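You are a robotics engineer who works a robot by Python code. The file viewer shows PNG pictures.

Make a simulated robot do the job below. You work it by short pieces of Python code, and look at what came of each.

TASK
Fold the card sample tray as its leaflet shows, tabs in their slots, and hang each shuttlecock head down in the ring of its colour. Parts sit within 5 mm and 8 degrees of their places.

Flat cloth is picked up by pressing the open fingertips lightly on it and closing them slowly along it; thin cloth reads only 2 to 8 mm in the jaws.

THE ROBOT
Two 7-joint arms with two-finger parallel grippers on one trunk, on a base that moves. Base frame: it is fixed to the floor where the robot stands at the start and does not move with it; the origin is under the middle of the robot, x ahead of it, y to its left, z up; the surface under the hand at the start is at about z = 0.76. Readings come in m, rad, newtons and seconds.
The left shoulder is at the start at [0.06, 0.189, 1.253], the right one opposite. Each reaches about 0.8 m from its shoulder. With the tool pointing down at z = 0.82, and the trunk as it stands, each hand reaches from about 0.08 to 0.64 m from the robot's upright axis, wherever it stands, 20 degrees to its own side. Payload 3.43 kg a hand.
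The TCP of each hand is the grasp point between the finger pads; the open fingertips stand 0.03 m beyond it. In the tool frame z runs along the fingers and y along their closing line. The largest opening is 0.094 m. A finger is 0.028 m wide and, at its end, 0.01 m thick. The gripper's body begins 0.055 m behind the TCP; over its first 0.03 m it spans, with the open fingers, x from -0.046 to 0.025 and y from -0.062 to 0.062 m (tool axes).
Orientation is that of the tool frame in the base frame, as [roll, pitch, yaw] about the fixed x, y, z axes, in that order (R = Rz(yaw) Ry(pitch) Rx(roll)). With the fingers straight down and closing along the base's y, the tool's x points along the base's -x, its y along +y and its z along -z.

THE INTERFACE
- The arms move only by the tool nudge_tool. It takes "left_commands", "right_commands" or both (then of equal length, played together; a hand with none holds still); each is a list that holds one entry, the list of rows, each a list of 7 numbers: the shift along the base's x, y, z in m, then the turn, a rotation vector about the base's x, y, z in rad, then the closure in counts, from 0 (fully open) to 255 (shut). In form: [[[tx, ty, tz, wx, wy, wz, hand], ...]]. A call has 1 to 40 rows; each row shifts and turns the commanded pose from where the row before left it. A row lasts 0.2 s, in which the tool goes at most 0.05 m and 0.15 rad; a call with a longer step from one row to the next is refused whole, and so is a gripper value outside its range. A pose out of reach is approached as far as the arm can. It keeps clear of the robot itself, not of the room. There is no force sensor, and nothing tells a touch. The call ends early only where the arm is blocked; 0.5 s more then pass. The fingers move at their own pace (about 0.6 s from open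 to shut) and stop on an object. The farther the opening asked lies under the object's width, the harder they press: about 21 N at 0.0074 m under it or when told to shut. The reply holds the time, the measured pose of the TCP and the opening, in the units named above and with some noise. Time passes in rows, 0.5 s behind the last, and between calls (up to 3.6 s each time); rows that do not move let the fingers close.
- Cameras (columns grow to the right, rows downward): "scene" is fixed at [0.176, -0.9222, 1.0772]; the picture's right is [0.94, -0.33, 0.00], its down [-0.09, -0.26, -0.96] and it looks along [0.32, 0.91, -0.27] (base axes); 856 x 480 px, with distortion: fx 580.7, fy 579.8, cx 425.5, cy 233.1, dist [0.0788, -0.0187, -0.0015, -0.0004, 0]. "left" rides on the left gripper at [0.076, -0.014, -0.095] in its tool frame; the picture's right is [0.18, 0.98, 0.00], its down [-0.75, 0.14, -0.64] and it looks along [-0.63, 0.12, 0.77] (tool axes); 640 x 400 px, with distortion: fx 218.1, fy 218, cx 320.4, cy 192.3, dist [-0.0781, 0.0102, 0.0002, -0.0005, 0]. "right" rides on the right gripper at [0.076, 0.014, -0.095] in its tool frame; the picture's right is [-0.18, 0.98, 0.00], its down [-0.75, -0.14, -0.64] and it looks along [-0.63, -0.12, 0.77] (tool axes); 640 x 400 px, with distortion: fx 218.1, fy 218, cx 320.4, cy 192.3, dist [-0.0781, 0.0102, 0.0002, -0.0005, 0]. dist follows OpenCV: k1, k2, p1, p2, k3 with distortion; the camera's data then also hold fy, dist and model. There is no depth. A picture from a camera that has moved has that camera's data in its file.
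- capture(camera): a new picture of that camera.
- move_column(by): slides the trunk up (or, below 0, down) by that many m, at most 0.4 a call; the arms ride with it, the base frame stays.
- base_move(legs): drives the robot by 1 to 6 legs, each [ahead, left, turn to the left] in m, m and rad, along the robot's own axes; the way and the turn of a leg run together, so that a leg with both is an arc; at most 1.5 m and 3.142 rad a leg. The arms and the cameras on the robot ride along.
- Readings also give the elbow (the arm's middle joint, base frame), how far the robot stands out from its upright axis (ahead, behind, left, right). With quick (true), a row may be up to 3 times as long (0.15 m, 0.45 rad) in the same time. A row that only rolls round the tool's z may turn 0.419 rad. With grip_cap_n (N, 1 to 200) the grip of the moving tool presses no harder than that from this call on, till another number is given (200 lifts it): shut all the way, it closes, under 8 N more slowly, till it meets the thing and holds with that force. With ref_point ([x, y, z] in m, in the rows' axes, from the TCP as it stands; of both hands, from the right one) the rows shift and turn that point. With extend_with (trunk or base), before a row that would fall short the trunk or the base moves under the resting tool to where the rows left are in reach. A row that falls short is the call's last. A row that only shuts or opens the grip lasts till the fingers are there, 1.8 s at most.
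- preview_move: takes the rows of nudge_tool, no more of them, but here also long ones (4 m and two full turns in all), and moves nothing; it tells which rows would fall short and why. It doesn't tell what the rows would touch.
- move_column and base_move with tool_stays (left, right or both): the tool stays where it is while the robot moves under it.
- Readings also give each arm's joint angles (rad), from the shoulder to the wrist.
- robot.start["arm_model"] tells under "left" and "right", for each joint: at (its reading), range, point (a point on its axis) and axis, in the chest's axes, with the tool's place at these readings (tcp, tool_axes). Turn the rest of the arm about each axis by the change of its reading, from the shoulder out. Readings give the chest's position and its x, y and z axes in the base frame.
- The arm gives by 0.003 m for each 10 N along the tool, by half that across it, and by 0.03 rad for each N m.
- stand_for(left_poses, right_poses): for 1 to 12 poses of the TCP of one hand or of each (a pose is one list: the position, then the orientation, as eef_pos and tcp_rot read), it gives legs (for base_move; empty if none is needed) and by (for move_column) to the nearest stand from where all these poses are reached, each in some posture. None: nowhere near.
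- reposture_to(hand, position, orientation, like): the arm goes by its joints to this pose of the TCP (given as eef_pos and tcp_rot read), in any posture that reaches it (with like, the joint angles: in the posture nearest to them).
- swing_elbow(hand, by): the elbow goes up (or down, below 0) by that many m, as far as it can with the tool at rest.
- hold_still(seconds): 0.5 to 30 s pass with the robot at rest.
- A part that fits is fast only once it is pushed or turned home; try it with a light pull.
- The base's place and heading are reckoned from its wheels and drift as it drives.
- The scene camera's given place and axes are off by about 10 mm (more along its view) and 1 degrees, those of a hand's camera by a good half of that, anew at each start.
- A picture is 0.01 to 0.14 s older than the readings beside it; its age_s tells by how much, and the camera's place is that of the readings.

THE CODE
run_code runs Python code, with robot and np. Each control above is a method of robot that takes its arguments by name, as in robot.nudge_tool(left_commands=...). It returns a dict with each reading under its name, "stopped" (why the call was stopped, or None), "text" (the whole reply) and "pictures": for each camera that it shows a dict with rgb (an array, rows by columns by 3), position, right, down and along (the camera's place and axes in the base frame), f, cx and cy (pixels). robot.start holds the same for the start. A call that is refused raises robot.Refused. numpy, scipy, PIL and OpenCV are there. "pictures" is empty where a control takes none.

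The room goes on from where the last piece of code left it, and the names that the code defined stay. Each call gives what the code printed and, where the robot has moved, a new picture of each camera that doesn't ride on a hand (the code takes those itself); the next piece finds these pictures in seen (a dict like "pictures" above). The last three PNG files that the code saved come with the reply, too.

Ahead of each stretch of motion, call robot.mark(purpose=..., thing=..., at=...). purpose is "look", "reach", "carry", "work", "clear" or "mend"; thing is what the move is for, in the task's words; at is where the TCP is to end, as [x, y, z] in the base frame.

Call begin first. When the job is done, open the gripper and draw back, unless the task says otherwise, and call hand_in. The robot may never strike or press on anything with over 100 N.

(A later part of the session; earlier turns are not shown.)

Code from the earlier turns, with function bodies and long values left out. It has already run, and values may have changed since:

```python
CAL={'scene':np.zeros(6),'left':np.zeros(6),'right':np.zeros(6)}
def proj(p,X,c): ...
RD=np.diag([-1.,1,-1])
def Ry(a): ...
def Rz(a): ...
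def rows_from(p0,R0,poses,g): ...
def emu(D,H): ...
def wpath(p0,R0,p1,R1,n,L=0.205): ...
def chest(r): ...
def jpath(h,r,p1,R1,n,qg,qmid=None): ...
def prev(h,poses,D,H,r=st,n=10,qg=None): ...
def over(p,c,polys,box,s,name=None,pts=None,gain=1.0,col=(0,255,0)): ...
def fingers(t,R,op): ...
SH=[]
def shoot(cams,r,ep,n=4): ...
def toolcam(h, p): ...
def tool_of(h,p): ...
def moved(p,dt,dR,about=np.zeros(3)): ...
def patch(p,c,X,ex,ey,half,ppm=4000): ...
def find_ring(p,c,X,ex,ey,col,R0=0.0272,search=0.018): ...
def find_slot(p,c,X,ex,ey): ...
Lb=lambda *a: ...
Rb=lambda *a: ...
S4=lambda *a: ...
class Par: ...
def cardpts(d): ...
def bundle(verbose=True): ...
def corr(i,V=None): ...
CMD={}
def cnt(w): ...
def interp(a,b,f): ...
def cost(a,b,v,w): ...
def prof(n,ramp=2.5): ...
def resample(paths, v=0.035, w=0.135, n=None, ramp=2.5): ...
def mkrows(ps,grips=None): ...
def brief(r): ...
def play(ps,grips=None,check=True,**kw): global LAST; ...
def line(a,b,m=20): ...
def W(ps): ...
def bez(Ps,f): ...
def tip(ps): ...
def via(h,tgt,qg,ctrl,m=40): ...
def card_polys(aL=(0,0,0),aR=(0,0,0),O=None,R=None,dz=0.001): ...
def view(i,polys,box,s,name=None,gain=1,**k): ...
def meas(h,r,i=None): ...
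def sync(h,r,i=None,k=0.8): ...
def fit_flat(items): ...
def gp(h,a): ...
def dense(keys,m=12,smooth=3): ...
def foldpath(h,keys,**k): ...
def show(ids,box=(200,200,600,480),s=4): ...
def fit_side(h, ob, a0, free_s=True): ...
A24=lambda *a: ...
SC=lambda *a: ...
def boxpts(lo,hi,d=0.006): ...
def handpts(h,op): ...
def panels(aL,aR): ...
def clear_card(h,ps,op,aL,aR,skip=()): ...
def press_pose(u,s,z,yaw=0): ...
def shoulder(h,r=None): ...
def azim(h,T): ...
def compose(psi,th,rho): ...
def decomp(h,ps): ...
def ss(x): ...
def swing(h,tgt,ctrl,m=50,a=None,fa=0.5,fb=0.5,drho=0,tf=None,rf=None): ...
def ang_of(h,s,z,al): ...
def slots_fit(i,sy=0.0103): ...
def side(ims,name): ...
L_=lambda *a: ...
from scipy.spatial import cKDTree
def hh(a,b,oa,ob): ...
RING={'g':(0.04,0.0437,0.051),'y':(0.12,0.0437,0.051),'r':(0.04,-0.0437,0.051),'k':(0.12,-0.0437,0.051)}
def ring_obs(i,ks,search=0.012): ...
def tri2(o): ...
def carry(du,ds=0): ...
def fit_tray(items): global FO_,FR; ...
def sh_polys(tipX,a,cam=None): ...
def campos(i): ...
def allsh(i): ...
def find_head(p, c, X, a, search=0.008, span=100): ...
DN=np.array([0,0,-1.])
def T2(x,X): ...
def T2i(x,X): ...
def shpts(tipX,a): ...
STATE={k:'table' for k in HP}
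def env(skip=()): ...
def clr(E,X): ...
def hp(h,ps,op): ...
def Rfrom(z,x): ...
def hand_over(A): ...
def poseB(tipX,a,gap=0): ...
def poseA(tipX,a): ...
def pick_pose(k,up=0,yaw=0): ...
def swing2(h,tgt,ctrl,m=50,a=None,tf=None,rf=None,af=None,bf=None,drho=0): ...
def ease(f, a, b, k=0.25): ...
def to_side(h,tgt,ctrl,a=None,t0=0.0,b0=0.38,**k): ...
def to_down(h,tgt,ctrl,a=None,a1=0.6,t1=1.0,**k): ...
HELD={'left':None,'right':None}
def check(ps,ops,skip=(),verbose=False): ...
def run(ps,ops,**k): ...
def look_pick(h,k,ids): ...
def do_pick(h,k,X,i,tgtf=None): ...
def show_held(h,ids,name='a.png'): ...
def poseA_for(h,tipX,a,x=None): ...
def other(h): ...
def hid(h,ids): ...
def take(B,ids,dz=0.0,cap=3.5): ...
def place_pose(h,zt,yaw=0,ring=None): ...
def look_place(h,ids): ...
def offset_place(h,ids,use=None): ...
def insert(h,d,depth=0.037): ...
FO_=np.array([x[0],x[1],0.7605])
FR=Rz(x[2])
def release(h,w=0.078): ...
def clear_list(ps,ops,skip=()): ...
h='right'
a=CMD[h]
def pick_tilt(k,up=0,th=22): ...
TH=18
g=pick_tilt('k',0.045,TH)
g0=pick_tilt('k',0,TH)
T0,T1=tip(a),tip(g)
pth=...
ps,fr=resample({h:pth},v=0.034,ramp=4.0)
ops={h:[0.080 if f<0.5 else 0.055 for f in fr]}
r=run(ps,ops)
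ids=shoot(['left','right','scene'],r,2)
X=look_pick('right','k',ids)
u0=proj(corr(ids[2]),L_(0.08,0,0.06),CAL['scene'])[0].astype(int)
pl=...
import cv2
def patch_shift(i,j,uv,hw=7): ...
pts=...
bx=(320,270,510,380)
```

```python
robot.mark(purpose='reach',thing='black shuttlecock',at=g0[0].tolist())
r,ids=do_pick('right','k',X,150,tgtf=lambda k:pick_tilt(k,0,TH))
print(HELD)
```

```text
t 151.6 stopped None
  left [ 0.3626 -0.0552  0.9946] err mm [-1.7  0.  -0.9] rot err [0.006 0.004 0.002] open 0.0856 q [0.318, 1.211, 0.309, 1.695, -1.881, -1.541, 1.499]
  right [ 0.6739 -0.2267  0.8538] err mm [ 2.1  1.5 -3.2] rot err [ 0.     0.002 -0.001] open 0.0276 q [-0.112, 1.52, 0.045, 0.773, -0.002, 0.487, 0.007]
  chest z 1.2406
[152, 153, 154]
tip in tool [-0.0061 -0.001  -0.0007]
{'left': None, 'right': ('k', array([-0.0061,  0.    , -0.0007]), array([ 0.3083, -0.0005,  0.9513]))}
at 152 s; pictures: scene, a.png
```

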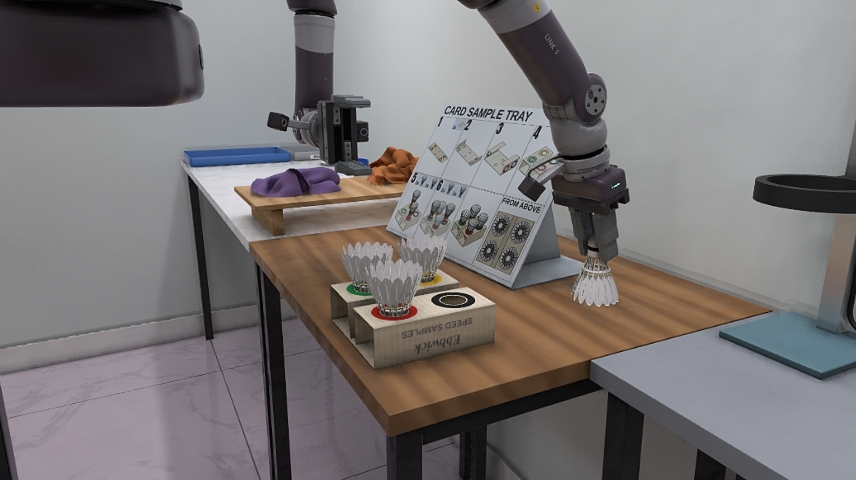

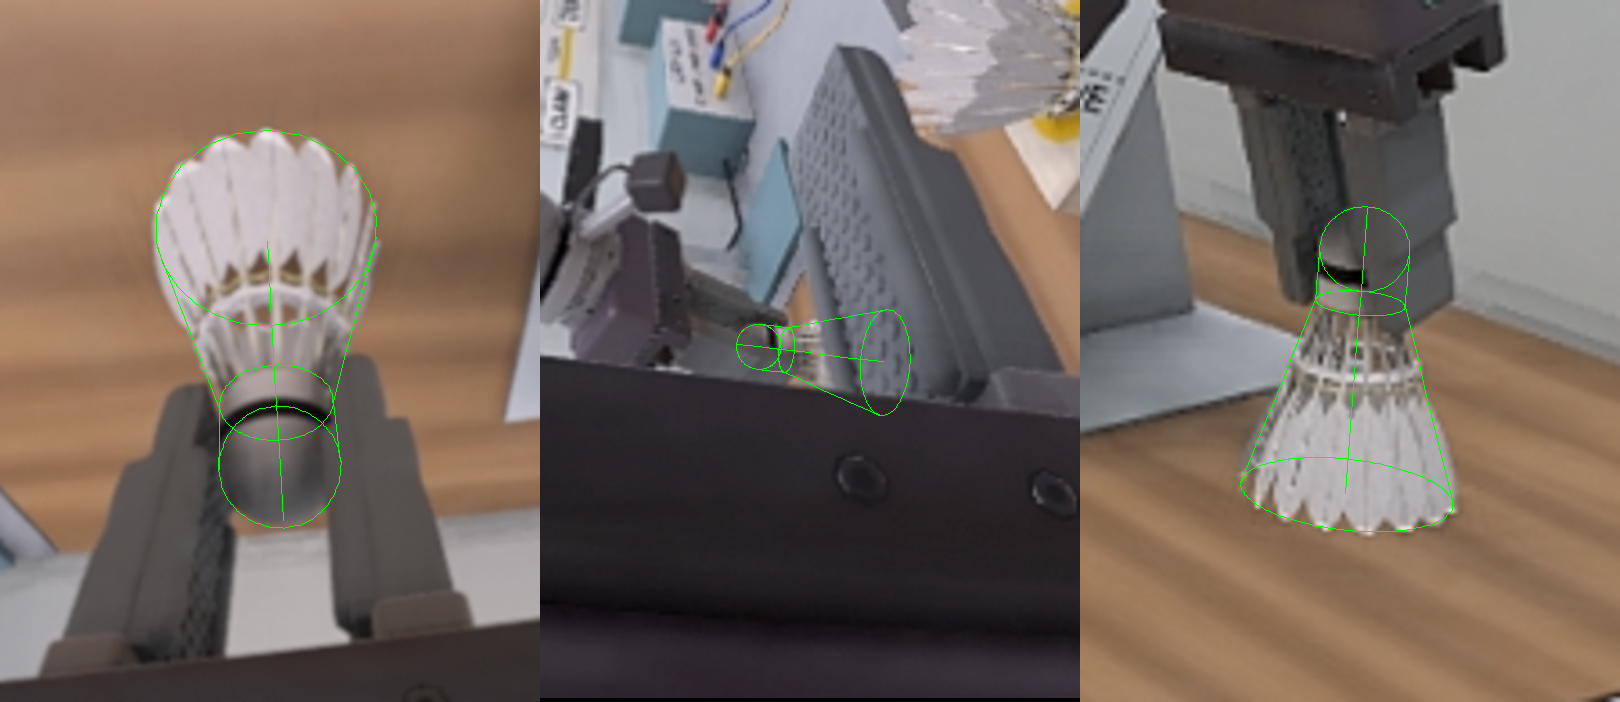

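```python
A='right';B='left'
HELD[A]=('k',np.array([-0.0061,0,-0.0007]),np.array([0.3083,0,0.9513]))
tg=poseA_for(A,*hand_over(A)); print(FR.T@(tg[0]-FO_),decomp(A,tg),decomp(A,CMD[A]))
pth=to_side(A,tg,[L_(0.372,-0.022,0.19),L_(0.15,-0.035,0.24)],t0=0.06,b0=0.38)
ps,fr=resample({A:pth},v=0.032,w=0.14)
ops={A:[0.028]*len(fr)}
check(ps,ops,verbose=True); clear_list(ps,ops)
for P_ in ps[A]: print(np.round(decomp(A,P_),1),end=' ')
```

```text
[0.0794 0.0385 0.235 ] (np.float64(79.27090927443999), np.float64(90.0), np.float64(90.0)) (np.float64(13.22473764549322), np.float64(18.000000000000007), np.float64(9.223403568498191e-16))
0 [array([ 0.377, -0.02 ,  0.078])] 0.199
1 [array([ 0.371, -0.02 ,  0.099])] 0.195
2 [array([ 0.359, -0.021,  0.122])] 0.18
3 [array([ 0.342, -0.021,  0.143])] 0.164
4 [array([ 0.32 , -0.021,  0.162])] 0.155
5 [array([ 0.295, -0.02 ,  0.178])] 0.152
6 [array([ 0.271, -0.018,  0.191])] 0.155
7 [array([ 0.252, -0.015,  0.2  ])] 0.155
8 [array([ 0.237, -0.013,  0.206])] 0.15
9 [array([ 0.221, -0.01 ,  0.212])] 0.146
10 [array([ 0.206, -0.006,  0.216])] 0.146
11 [array([ 0.191, -0.002,  0.221])] 0.143
12 [array([0.177, 0.003, 0.224])] 0.123
13 [array([0.163, 0.008, 0.227])] 0.105
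14 [array([0.151, 0.014, 0.23 ])] 0.089
15 [array([0.139, 0.02 , 0.232])] 0.075
16 [array([0.128, 0.027, 0.233])] 0.066
17 [array([0.117, 0.035, 0.234])] 0.058
18 [array([0.105, 0.046, 0.235])] 0.047
19 [array([0.094, 0.059, 0.235])] 0.035
20 [array([0.089, 0.067, 0.235])] 0.028
21 rows {'left': (0.113, 'y', 0), 'right load': (0.011, 'table', 0), 'right': (0.039, 'leaflet', 0), 'hands': (0.028, 20)}
every row is in reach
right {('hand', 'leaflet'): (0.039, 0), ('load', 'leaflet'): (0.052, 4), ('hand', 'r'): (0.049, 8), ('hand', 'y'): (0.055, 6), ('load', 'y'): (0.067, 13), ('hand', 'g'): (0.061, 8)}
[13.2 18.   0. ] [13.2 19.6  0. ] [13.3 27.3  0. ] [13.4 35.   0. ] [13.7 42.7  0. ] [14.2 50.3  0.1] [16.8 57.2  4. ] [20.8 62.3 10.5] [25.  66.3 17.7] [29.6 68.7 25.3] [34.4 70.7 32.9] [39.1 72.7 40.3] [43.9 74.7 47.5] [48.6 76.6 54.6] [53.4 78.4 61.4] [58.3 80.2 68.1] [63.1 81.9 74.6] [68.  83.8 80.9] [73.3 86.2 86.5] [77.4 88.6 89.4] [79.3 90.  90. ]
at 152 s; pictures: scene
```

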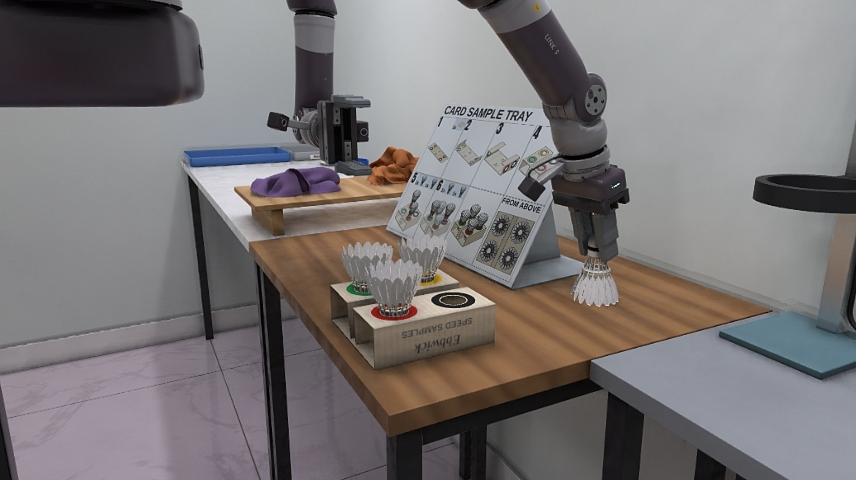

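```python
robot.mark(purpose='carry',thing='black shuttlecock',at=tg[0].tolist())
r=play(ps)
ids=shoot(['left','right','scene'],r,2); print(ids)
show_held(A,ids)
```

```text
t 156.4 stopped None
  left [ 0.3627 -0.0557  0.9946] err mm [-1.6 -0.5 -0.9] rot err [0.007 0.006 0.002] open 0.0856 q [0.318, 1.208, 0.33, 1.676, -1.881, -1.543, 1.504]
  right [ 0.3756 -0.2069  0.9934] err mm [-2.2 -0.7 -2.1] rot err [-0.002  0.006  0.001] open 0.0276 q [0.291, 1.056, 0.646, 1.714, -1.552, -1.574, 1.3]
  chest z 1.2421
[155, 156, 157]
at 156 s; pictures: scene, a.png
```

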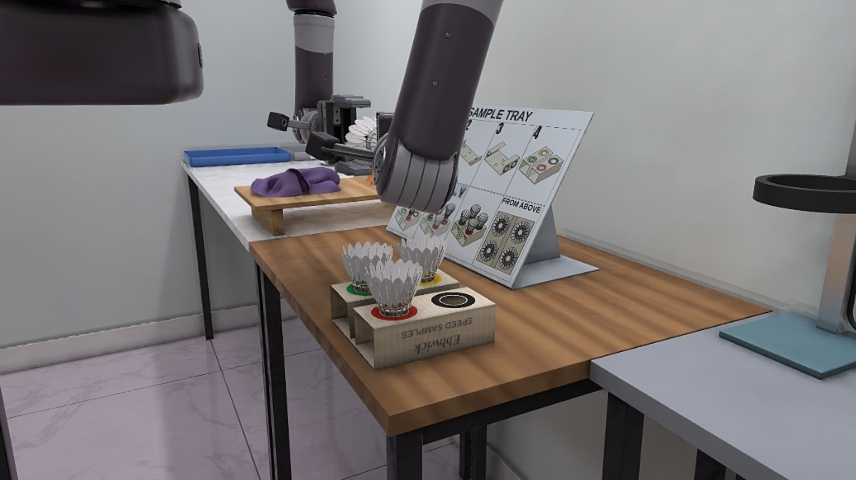

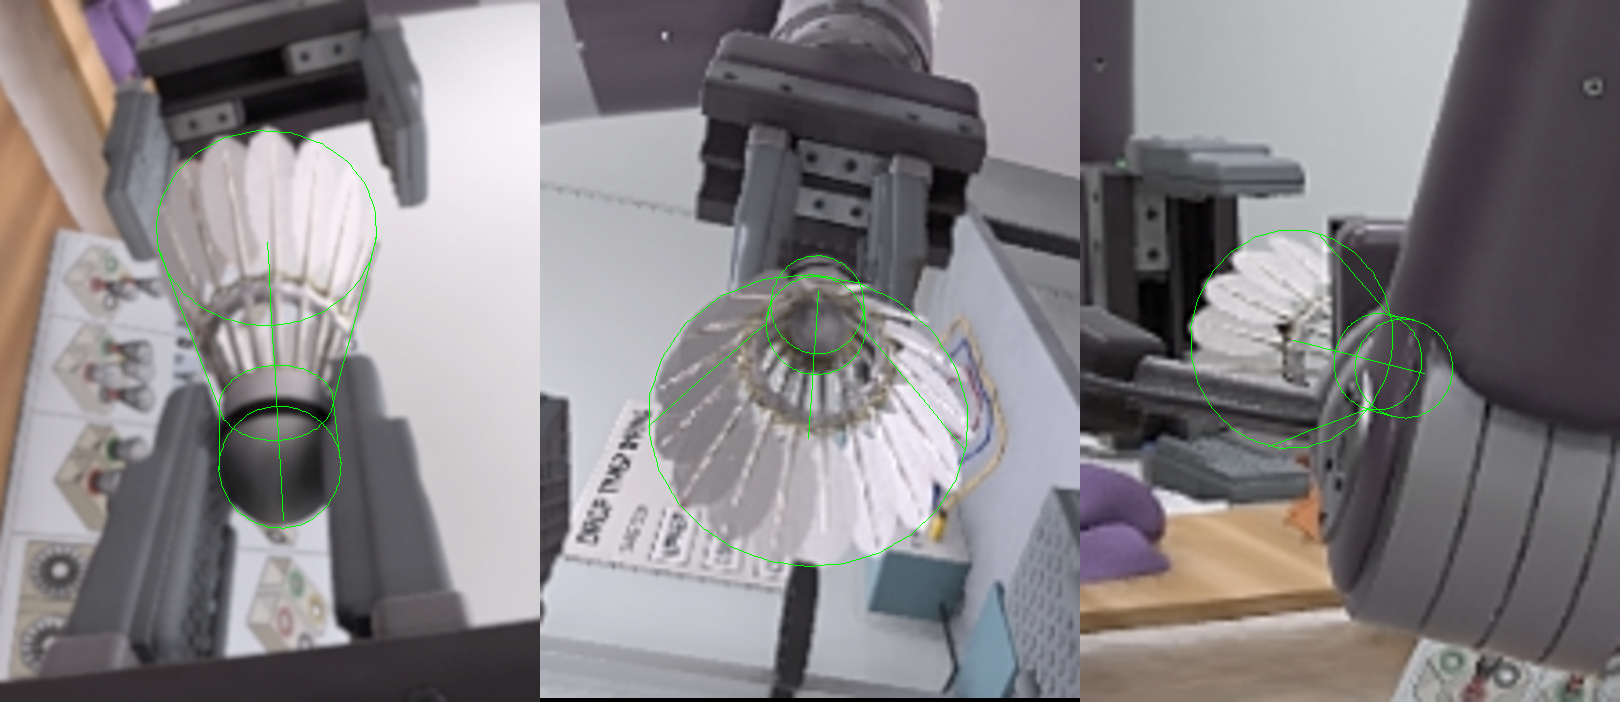

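```python
r,ids=take('left',ids)
```

```text
move [-0.0009 -0.0396 -0.0005]
t 158.5 stopped None
  left [ 0.3696 -0.0951  0.9968] err mm [ 1.2 -0.5  1.8] rot err [0.005 0.002 0.002] open 0.068 q [0.199, 1.192, 0.349, 1.702, -1.765, -1.546, 1.471]
  right [ 0.376  -0.2061  0.9956] err mm [-1.8  0.1  0.1] rot err [ 0.003  0.006 -0.002] open 0.0277 q [0.291, 1.056, 0.646, 1.714, -1.552, -1.578, 1.3]
  chest z 1.2421
[158, 159, 160]
in B ('k', array([ 0.0021, -0.0002,  0.1143]), array([-0.0022,  0.0003, -1.    ]))
at 159 s; pictures: scene, a.png
```

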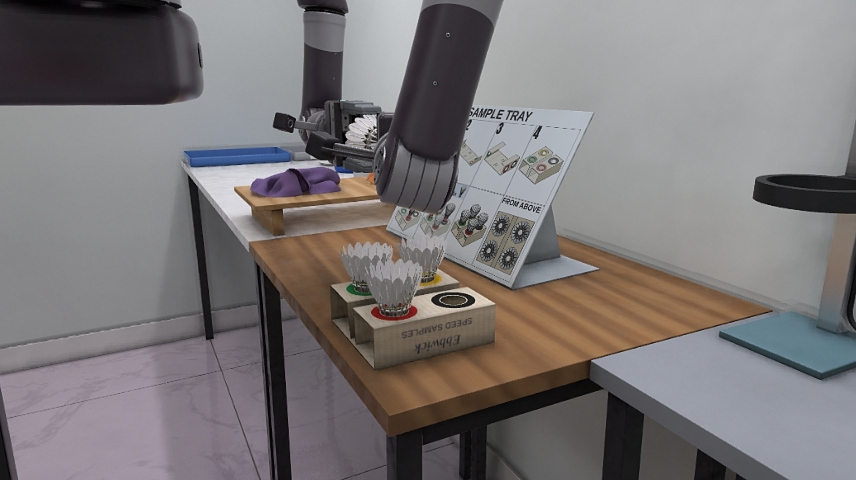

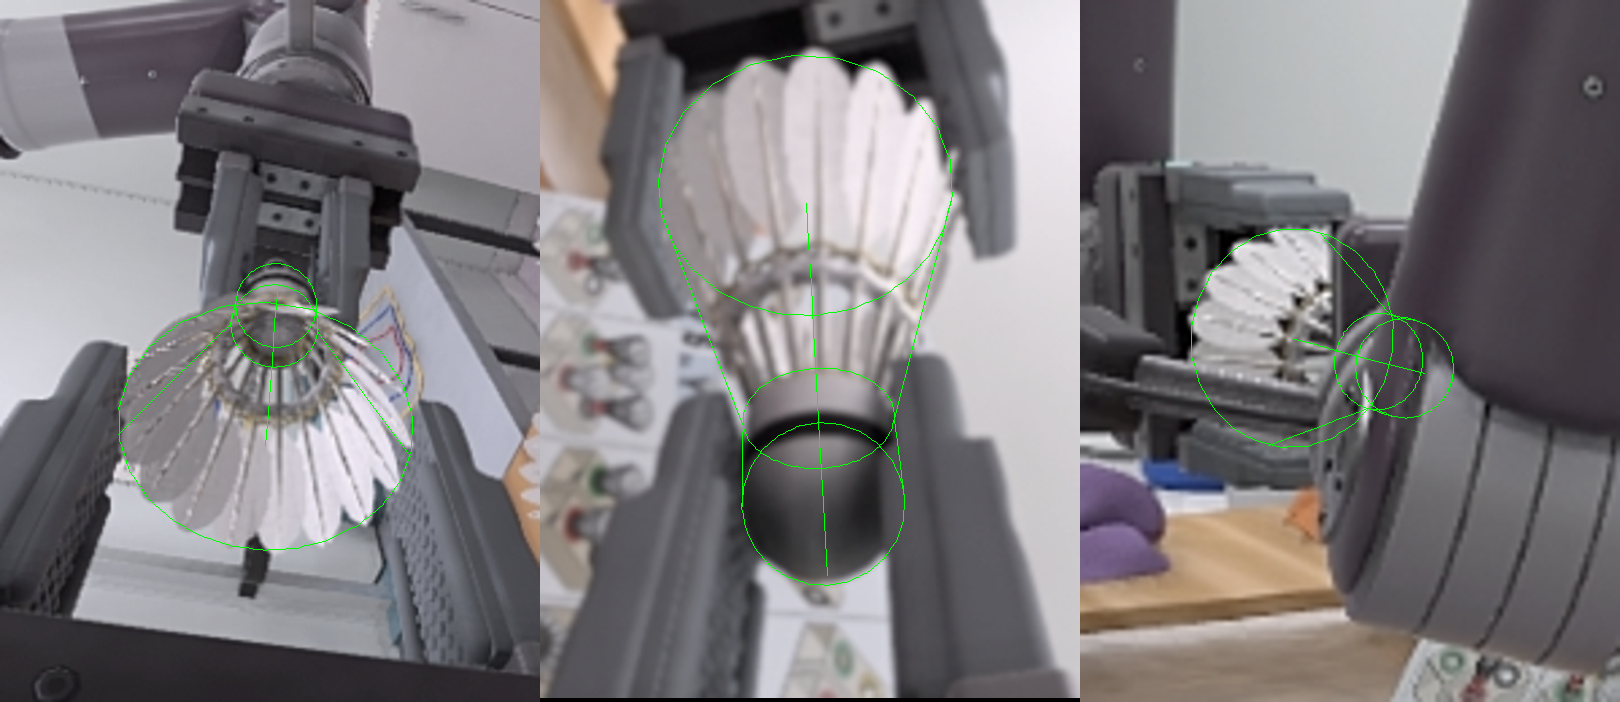

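```python
HELD['left']=('k',np.array([0.0021,-0.0002,0.1148]),np.array([-0.003,0.0,-1.])); HELD['right']=None
parkR=(L_(0.065,-0.20,0.24),CMD['right'][1])
psR,frR=resample({'right':line(CMD['right'],parkR)},v=0.04)
ps={'right':[CMD['right']]+psR['right']}
n=len(frR); ops={'right':[0.045]+list(np.minimum(0.094,0.058+0.009*np.arange(n)))}
print(np.round(ops['right'],3))
if check(ps,ops):
    clear_list(ps,ops)
    robot.mark(purpose='clear',thing='black shuttlecock',at=parkR[0].tolist())
    r=run(ps,ops)
    ids=shoot(['left','right','scene'],r,2); print(ids)
    show_held('left',ids)
    tgL=place_pose('left',0.010,yaw=40); print(decomp('left',tgL),decomp('left',CMD['left']))
    pth=to_down('left',tgL,[L_(0.10,0.07,0.238),L_(0.12,-0.03,0.235),L_(0.12,-0.0437,0.21)],t1=0.88,a1=0.55)
    psL,frL=resample({'left':pth},v=0.03,w=0.14); opsL={'left':[0.068]*len(frL)}
    check(psL,opsL,verbose=True); clear_list(psL,opsL)
    for P_ in psL['left']: print(np.round(decomp('left',P_),1),end=' ')
```

```text
[0.045 0.058 0.067 0.076 0.085 0.094 0.094 0.094 0.094]
9 rows {'left load': (0.109, 'g', 0), 'left': (0.126, 'g', 0), 'right': (0.071, 'r', 4), 'hands': (0.008, 0)}
every row is in reach
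right {('hand', 'r'): (0.069, 5), ('hand', 'y'): (0.078, 2), ('hand', 'g'): (0.078, 2)}
t 161.5 stopped None
  left [ 0.3678 -0.0969  0.9972] err mm [-0.6 -2.3  2.2] rot err [0.005 0.002 0.002] open 0.068 q [0.197, 1.19, 0.349, 1.702, -1.763, -1.548, 1.473]
  right [ 0.395  -0.4435  1.    ] err mm [ 1.5  1.2 -0.5] rot err [ 0.     0.002 -0.003] open 0.0937 q [0.929, 1.197, 0.394, 1.386, -2.18, -1.665, 1.705]
  chest z 1.2418
[161, 162, 163]
(np.float64(-36.713148276749614), np.float64(0.0181440226877448), np.float64(-83.94062308153013)) (np.float64(-82.77462588886856), np.float64(90.01957789943074), np.float64(-89.99999926380309))
0 [array([0.086, 0.113, 0.235])] 0.2
1 [array([0.091, 0.098, 0.235])] 0.186
2 [array([0.095, 0.082, 0.235])] 0.175
3 [array([0.098, 0.068, 0.235])] 0.165
4 [array([0.102, 0.053, 0.234])] 0.157
5 [array([0.105, 0.038, 0.233])] 0.151
6 [array([0.108, 0.025, 0.23 ])] 0.146
7 [array([0.11 , 0.012, 0.228])] 0.142
8 [array([0.113, 0.002, 0.224])] 0.138
9 [array([ 0.115, -0.009,  0.22 ])] 0.133
10 [array([ 0.116, -0.017,  0.215])] 0.117
11 [array([ 0.118, -0.025,  0.209])] 0.098
12 [array([ 0.119, -0.031,  0.202])] 0.079
13 [array([ 0.12 , -0.036,  0.194])] 0.06
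14 [array([ 0.12 , -0.039,  0.185])] 0.042
15 [array([ 0.121, -0.041,  0.174])] 0.027
16 [array([ 0.121, -0.042,  0.155])] 0.025
17 [array([ 0.121, -0.042,  0.146])] 0.025
18 rows {'left load': (0.01, 'tray', 17), 'left': (0.04, 'y', 17), 'right': (0.119, 'r', 0), 'hands': (0.025, 16)}
every row is in reach
left {('load', 'tray'): (0.01, 17), ('hand', 'r'): (0.041, 17), ('load', 'r'): (0.028, 17), ('hand', 'y'): (0.04, 17), ('load', 'y'): (0.035, 17), ('hand', 'g'): (0.056, 17), ('load', 'g'): (0.064, 17)}
[-82.7  87.6 -89.9] [-79.4  83.4 -89.4] [-72.8  79.5 -88.6] [-66.   75.8 -87.7] [-59.2  72.1 -86.9] [-52.3  68.4 -86.1] [-45.3  64.7 -85.3] [-38.7  60.6 -84.5] [-35.1  53.8 -84. ] [-34.2  46.3 -83.8] [-34.8  38.7 -83.8] [-35.3  31.2 -83.7] [-35.6  23.6 -83.6] [-35.8  16.  -83.5] [-35.6   8.4 -83. ] [-36.7   0.8 -83.9] [-36.7   0.  -83.9] [-36.7   0.  -83.9]
at 162 s; pictures: scene, a.png
```

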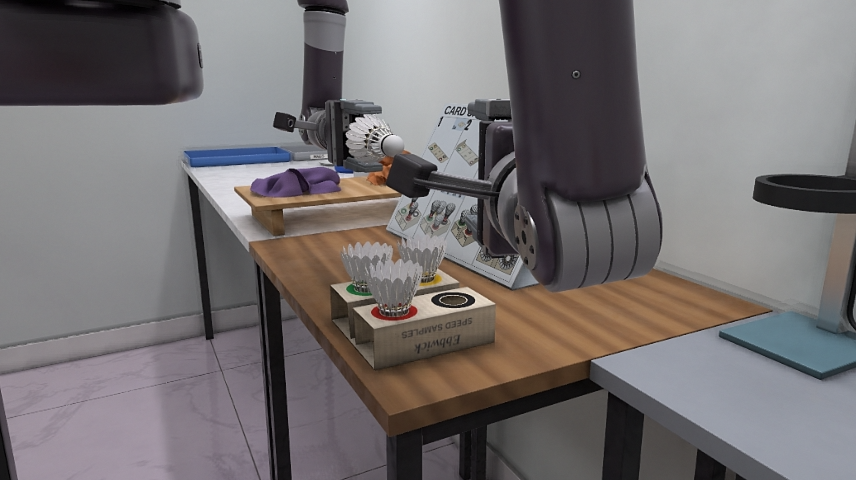

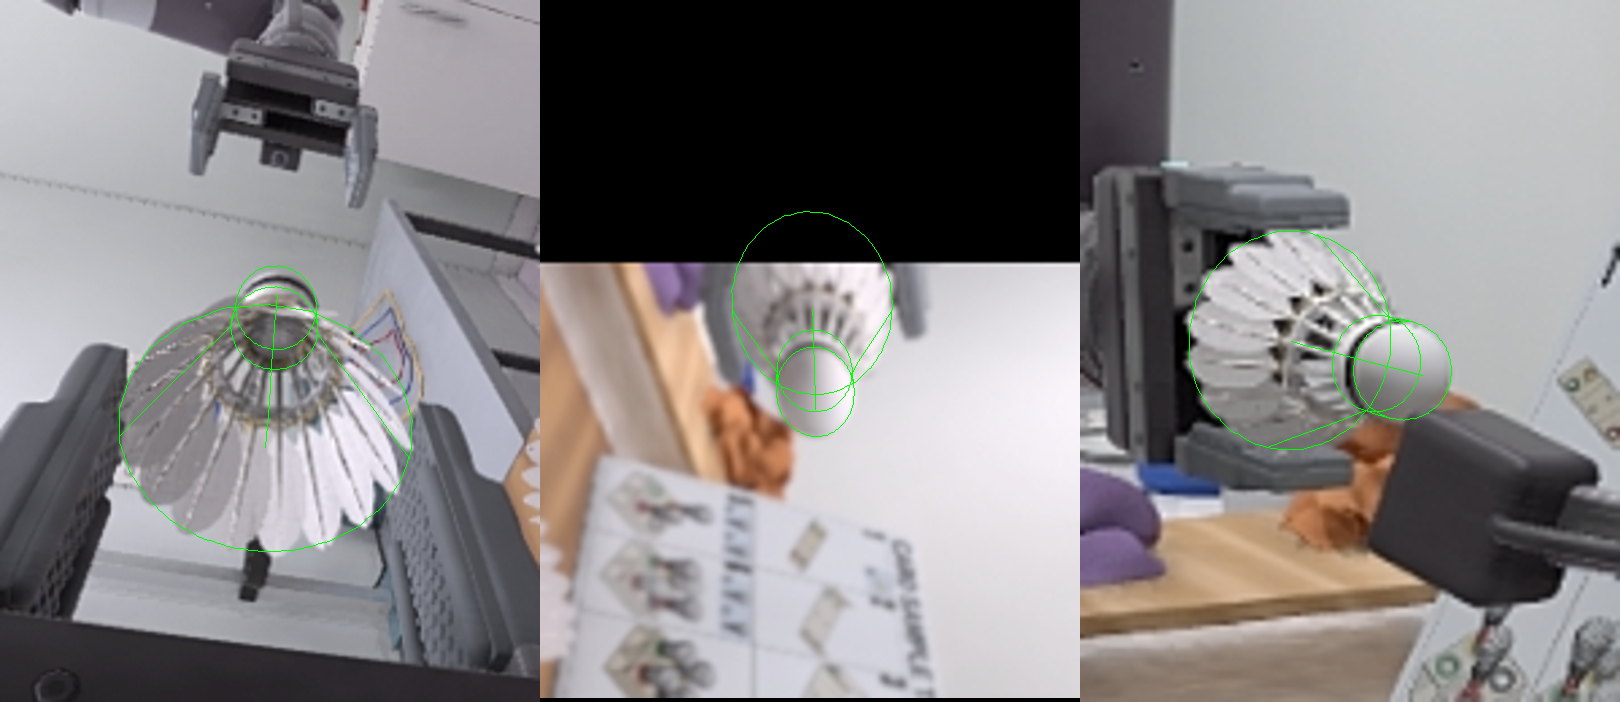

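```python
for dz in (0,0.02,0.054):
    P_=(tgL[0]-[0,0,dz],tgL[1]); XL=hp('left',P_,0.068); XR=hp('right',CMD['right'],0.094)
    d,i=cKDTree(XR).query(XL); j=d.argmin(); print(dz,d[j].round(3),(FR.T@(XL[j]-FO_)).round(3),(FR.T@(XR[i[j]]-FO_)).round(3),(P_[1].T@(XL[j]-P_[0])).round(3))
print(robot.preview_move(**mkrows({'left':psL['left']+line(tgL,(tgL[0]-[0,0,0.054],tgL[1]),5)[1:]}))['text'])
```

```text
0 0.025 [ 0.061 -0.142  0.299] [ 0.061 -0.167  0.297] [ 0.11  -0.038 -0.123]
0.02 0.025 [ 0.061 -0.142  0.285] [ 0.061 -0.167  0.287] [ 0.11  -0.038 -0.13 ]
0.054 0.027 [ 0.061 -0.142  0.204] [ 0.061 -0.167  0.193] [ 0.11  -0.038 -0.083]
every row is in reach
at 162 s; pictures: scene
```

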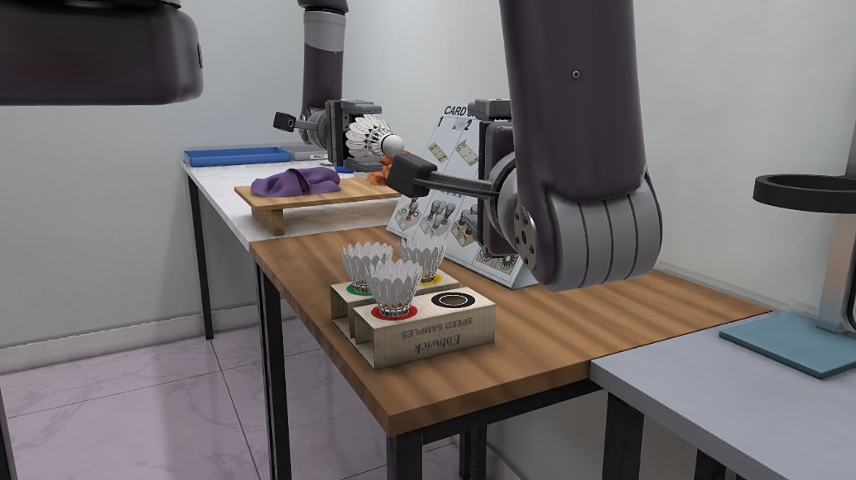

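```python
robot.mark(purpose='carry',thing='black shuttlecock',at=tgL[0].tolist())
r=play(psL); Hov=0.010
ids=shoot(['left','right','scene'],r,2); print(ids)
look_place('left',ids); ro,T,a=offset_place('left',ids)
```

```text
t 166.2 stopped None
  left [ 0.4287 -0.2824  0.9371] err mm [-0.8 -1.1  0.8] rot err [-0.003  0.003  0.001] open 0.068 q [-0.766, 1.129, -0.01, 1.433, 0.0, 0.586, 1.468]
  right [ 0.395  -0.4437  1.    ] err mm [ 1.5  1.  -0.5] rot err [ 0.     0.002 -0.005] open 0.0937 q [0.929, 1.194, 0.396, 1.389, -2.178, -1.662, 1.703]
  chest z 1.241
[164, 165, 166]
tip model [-0.     -0.0009  0.0094] axis [0.0017 0.0019 1.    ]
left ring [ 0.0016 -0.0004  0.    ] 0.0272 0.6 0.05
right ring [0.001  0.0016 0.    ] 0.0268 0.82 0.19
scene ring [-0.0001 -0.0003  0.    ] 0.027 0.93 0.29
at 166 s; pictures: scene, a.png, b.png
```

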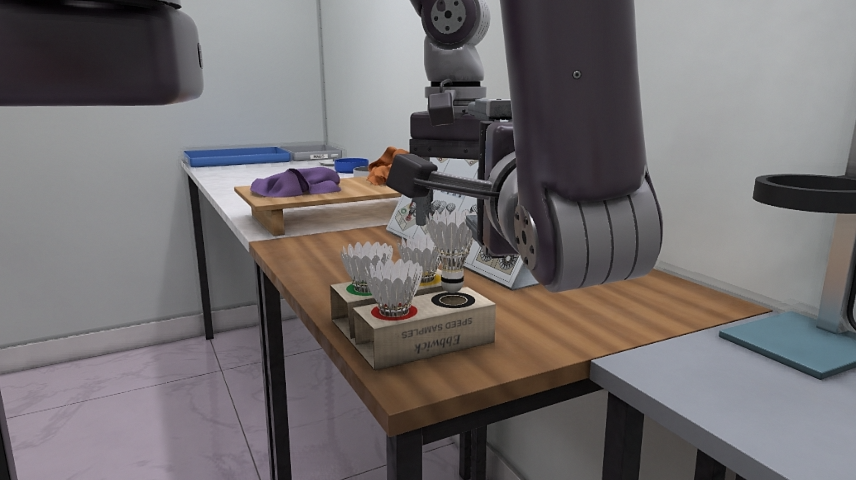

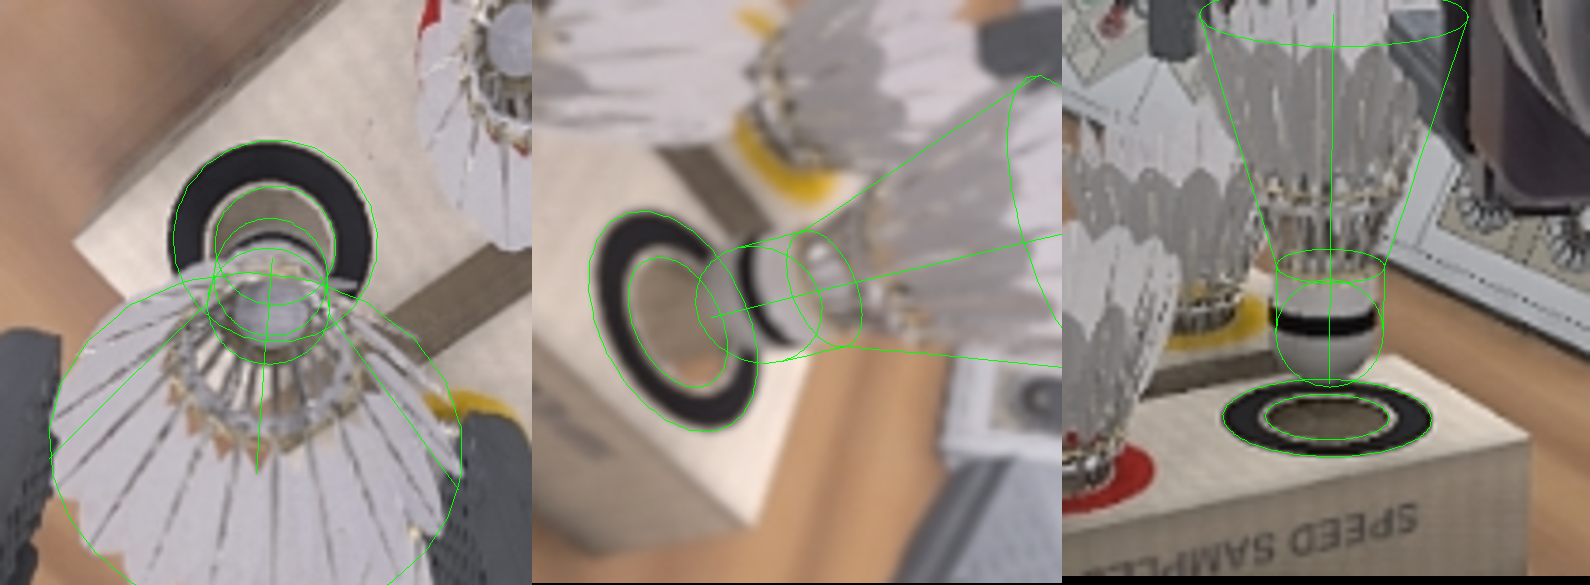

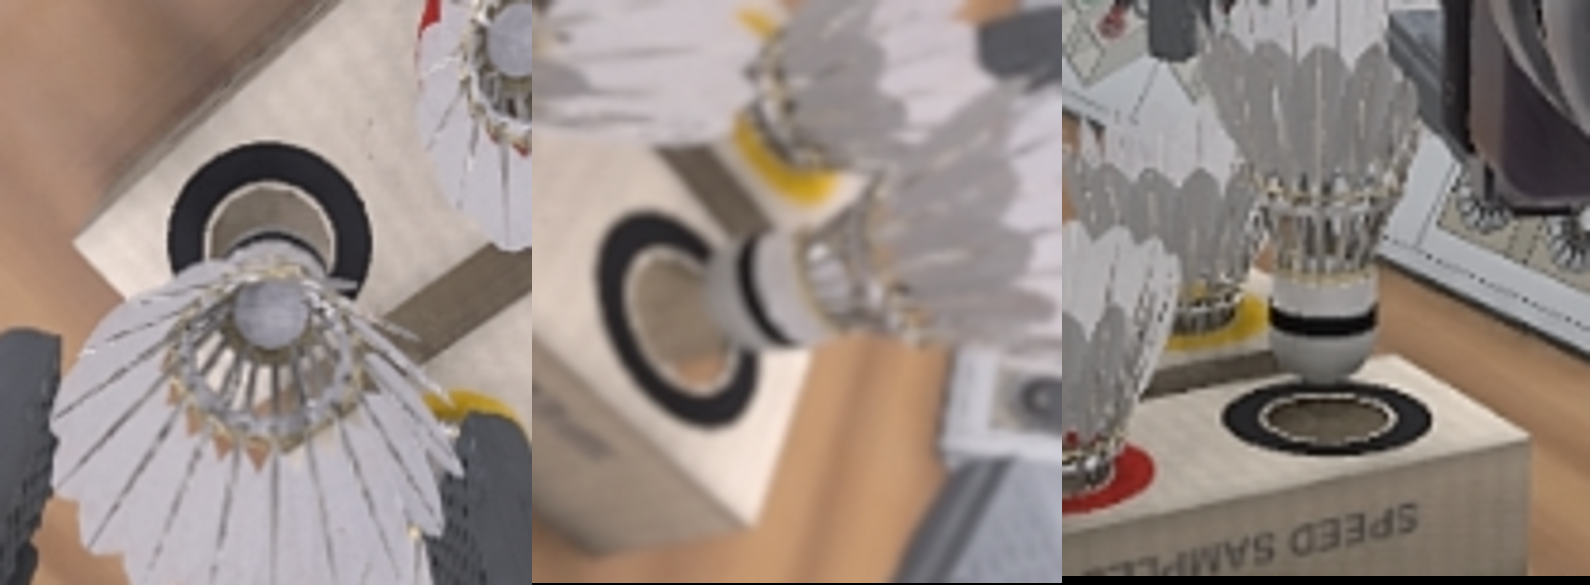

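```python
t,R=CMD['left']; fin=(t+FR@np.array([0.001,0,0])-[0,0,0.0525],R)
clear_list({'left':[fin]},{'left':[0.080]})
robot.mark(purpose='carry',thing='black shuttlecock',at=fin[0].tolist())
r,ids=insert('left',(0.001,0.0),depth=0.0425)
```

```text
left {('hand', 'tray'): (0.042, 0), ('load', 'tray'): (0.001, 0), ('hand', 'r'): (0.016, 0), ('load', 'r'): (0.015, 0), ('hand', 'y'): (0.01, 0), ('load', 'y'): (0.021, 0), ('hand', 'g'): (0.031, 0), ('load', 'g'): (0.053, 0)}
t 167.9 stopped None
  left [ 0.4308 -0.2819  0.8847] err mm [ 0.3 -0.8  0.9] rot err [-0.003  0.003  0.001] open 0.068 q [-0.764, 1.262, 0.009, 1.33, 0.0, 0.539, 1.466]
  right [ 0.395  -0.4437  1.    ] err mm [ 1.5  1.  -0.5] rot err [ 0.     0.002 -0.005] open 0.0937 q [0.929, 1.194, 0.398, 1.389, -2.178, -1.662, 1.703]
  chest z 1.241
[167, 168, 169]
tip model [ 0.0022 -0.0011 -0.0421] axis [0.0028 0.0002 1.    ]
at 168 s; pictures: scene, a.png, b.png
```

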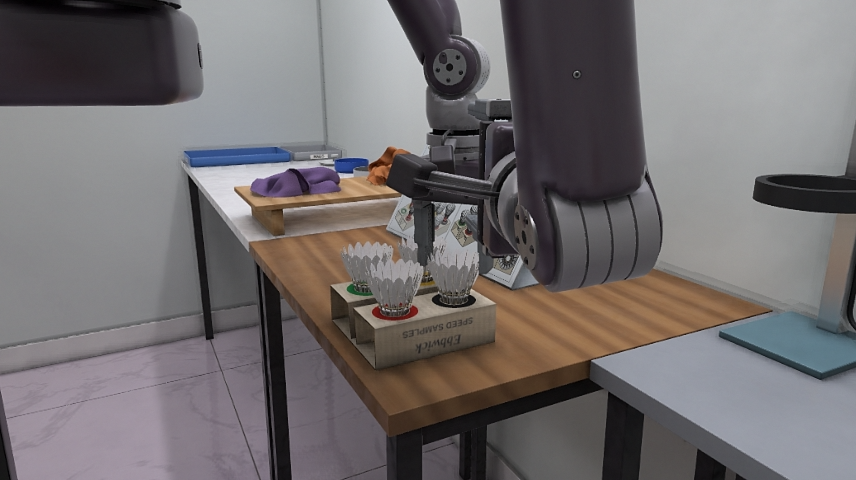

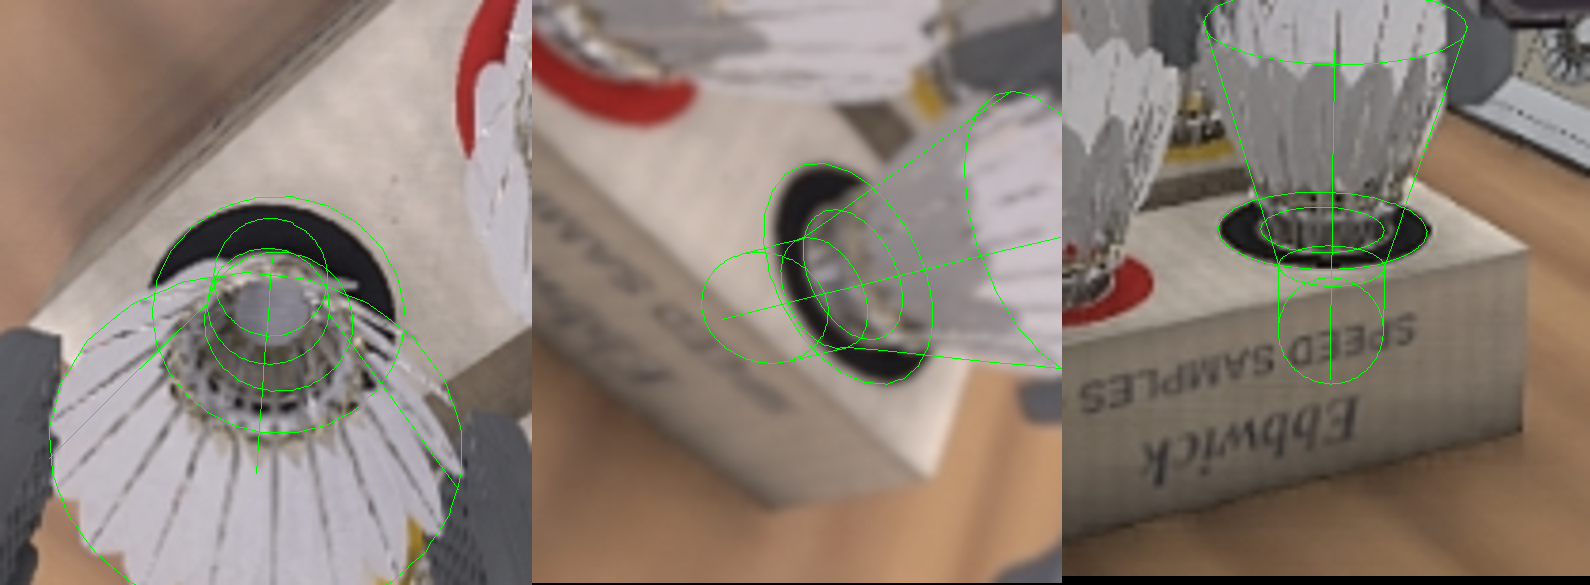

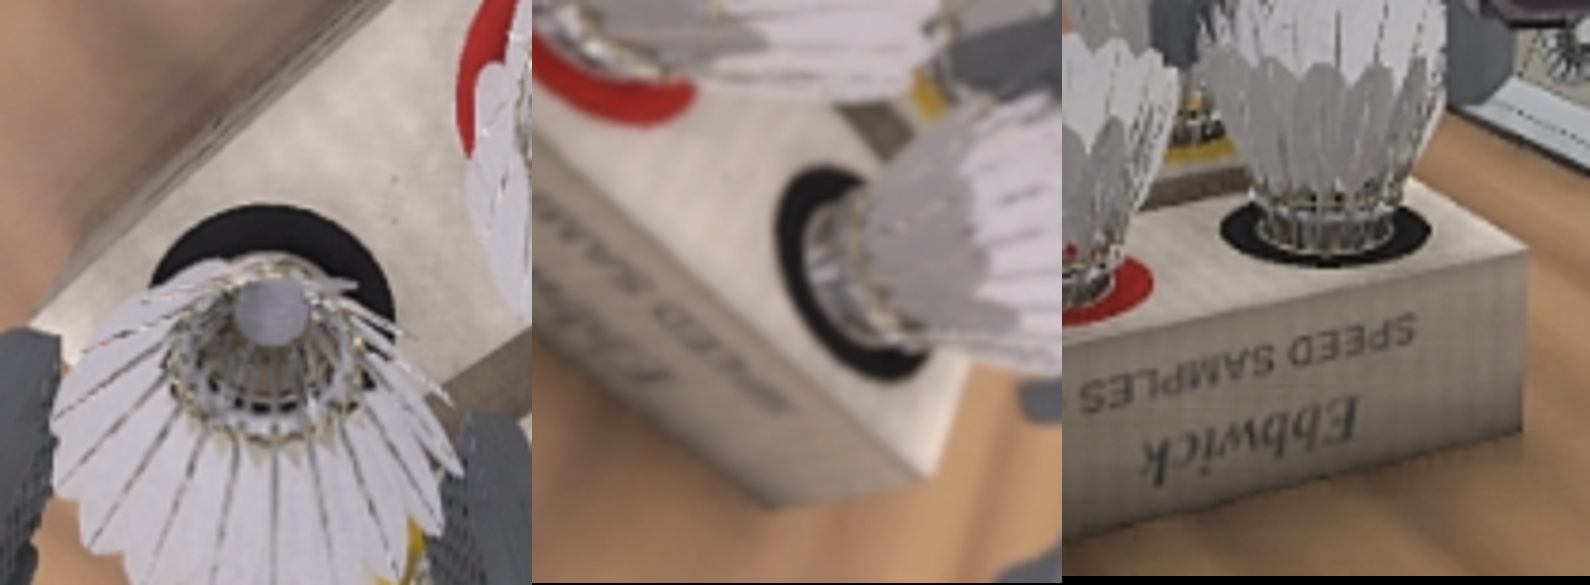

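```python
r,ids=release('left',0.080)
HELD['left']=None; STATE['k']='ring'
h='left'; a=CMD[h]; g=(L_(0.03,0.20,0.26),FR@RD)
P=[a[0],a[0]+[0,0,0.04],a[0]+[0,0,0.07],a[0]+[0,0,0.09]+0.25*(g[0]-a[0]),g[0]]
pth=[(bez(P,f),interp(a,g,ease(f,0.3,1.0))[1]) for f in np.linspace(0,1,80)]
ps,fr=resample({h:pth},v=0.036,ramp=4.0)
ops={h:[0.080 if f<0.4 else 0.094 for f in fr]}
check(ps,ops,verbose=True); clear_list(ps,ops)
```

```text
t 168.6 stopped None
  left [ 0.4304 -0.2817  0.8847] err mm [-0.1 -0.6  0.9] rot err [-0.002  0.004  0.001] open 0.08 q [-0.764, 1.26, 0.009, 1.33, 0.0, 0.541, 1.466]
  right [ 0.395  -0.4437  1.    ] err mm [ 1.5  1.  -0.5] rot err [ 0.     0.002 -0.005] open 0.0937 q [0.929, 1.194, 0.396, 1.389, -2.178, -1.662, 1.703]
  chest z 1.241
[170, 171, 172]
tip model [ 0.0017 -0.0008 -0.0421] axis [ 0.0036 -0.0007  1.    ]
0 [array([ 0.122, -0.042,  0.102])] 0.033
1 [array([ 0.122, -0.041,  0.119])] 0.027
2 [array([ 0.119, -0.034,  0.143])] 0.033
3 [array([ 0.113, -0.017,  0.165])] 0.061
4 [array([0.105, 0.002, 0.18 ])] 0.095
5 [array([0.095, 0.029, 0.194])] 0.137
6 [array([0.084, 0.059, 0.205])] 0.163
7 [array([0.072, 0.09 , 0.214])] 0.193
8 [array([0.06 , 0.121, 0.221])] 0.225
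9 [array([0.048, 0.153, 0.225])] 0.257
10 [array([0.039, 0.176, 0.228])] 0.281
11 [array([0.033, 0.192, 0.229])] 0.297
12 [array([0.03, 0.2 , 0.23])] 0.305
13 rows {'left': (0.006, 'k', 0), 'right': (0.119, 'r', 0), 'hands': (0.027, 1)}
every row is in reach
left {('hand', 'tray'): (0.046, 0), ('hand', 'r'): (0.016, 0), ('hand', 'y'): (0.01, 0), ('hand', 'g'): (0.033, 0), ('hand', 'k'): (0.006, 0)}
at 169 s; pictures: scene, a.png, b.png
```

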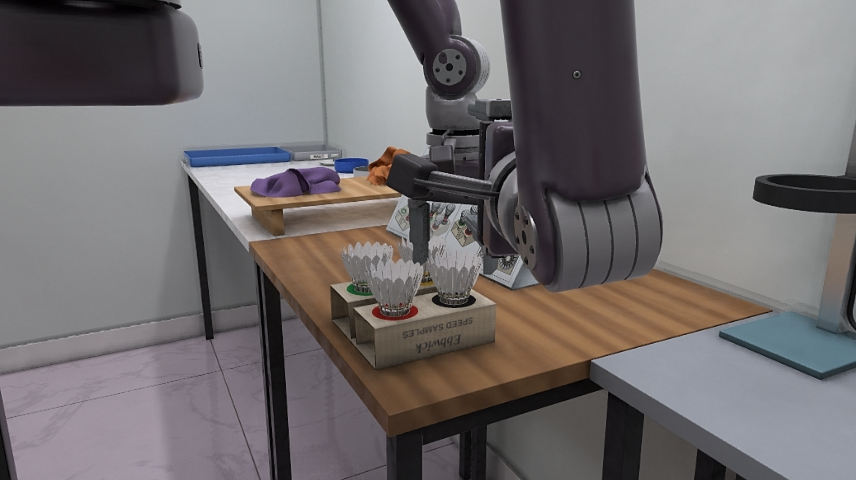

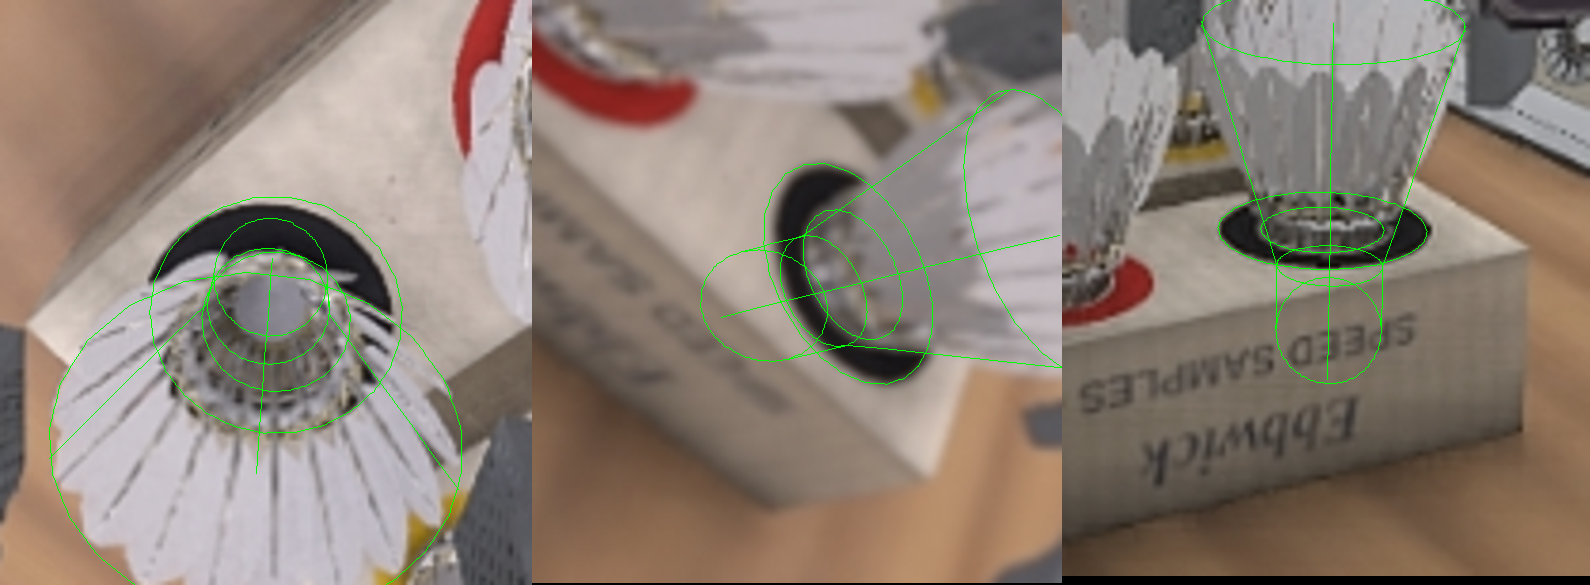

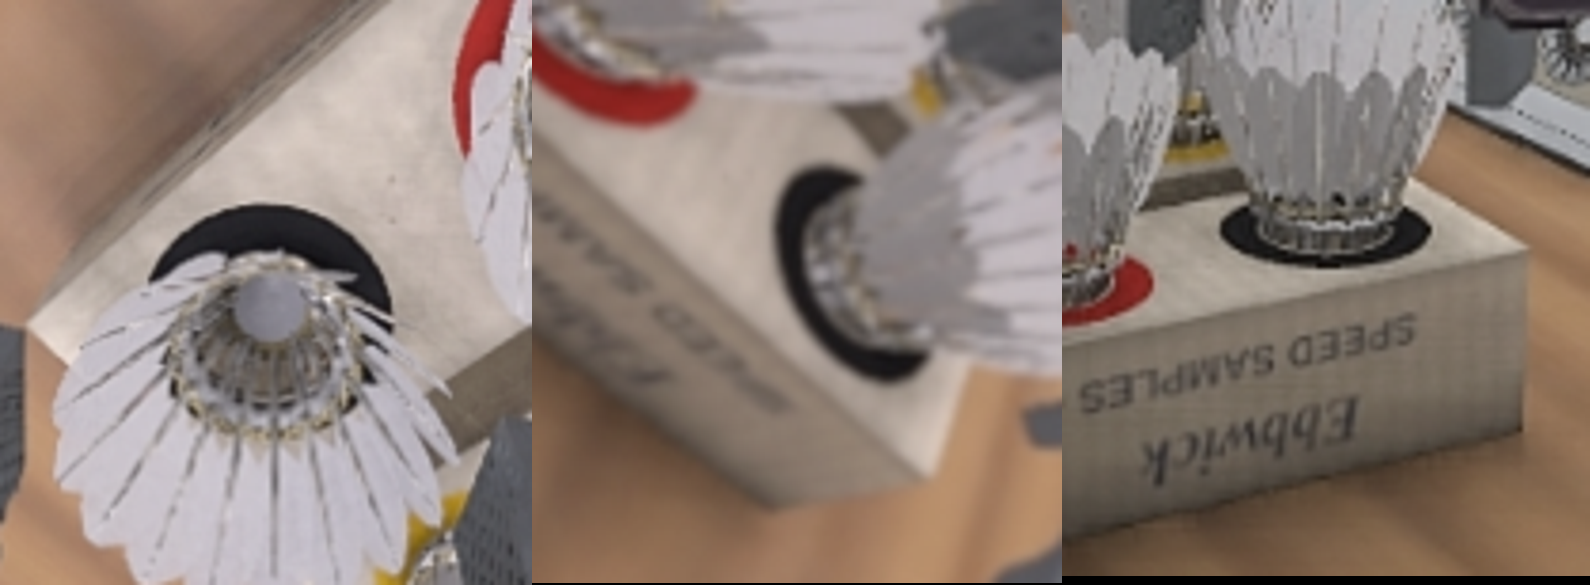

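```python
robot.mark(purpose='clear',thing='black shuttlecock',at=g[0].tolist())
r=run(ps,ops)
ids=shoot(['left','right','scene'],r,2); print(ids)
def final_view(n,hw,hh,s):
    u0=proj(corr(n),L_(0.08,0,0.055),CAL[SH[n]['cam']])[0].astype(int); pl=[]
    for k in 'yrgk': pl+=sh_polys(FO_+FR@RING[k]-[0,0,0.045],-DN,campos(n))
    bx=(u0[0]-hw,u0[1]-hh,u0[0]+hw,u0[1]+hh)
    return [view(n,pl,bx,s,gain=1.2),view(n,[],bx,s,gain=1.2)]
side(final_view(ids[2],100,80,4.2),'a.png'); side(final_view(ids[0],100,85,4.2),'b.png'); side(final_view(ids[1],100,85,4.2),'c.png')
```

```text
t 171.6 stopped None
  left [ 0.3056 -0.0524  1.0213] err mm [-2.9 -0.2  0.8] rot err [-0.003  0.003  0.003] open 0.0937 q [-0.344, 0.422, 0.255, 2.3, 0.016, 0.162, 0.335]
  right [ 0.3949 -0.4437  1.0001] err mm [ 1.4  1.  -0.4] rot err [ 0.     0.002 -0.005] open 0.0937 q [0.929, 1.197, 0.394, 1.386, -2.178, -1.665, 1.707]
  chest z 1.2408
[173, 174, 175]
at 172 s; pictures: scene, a.png, b.png, c.png
```

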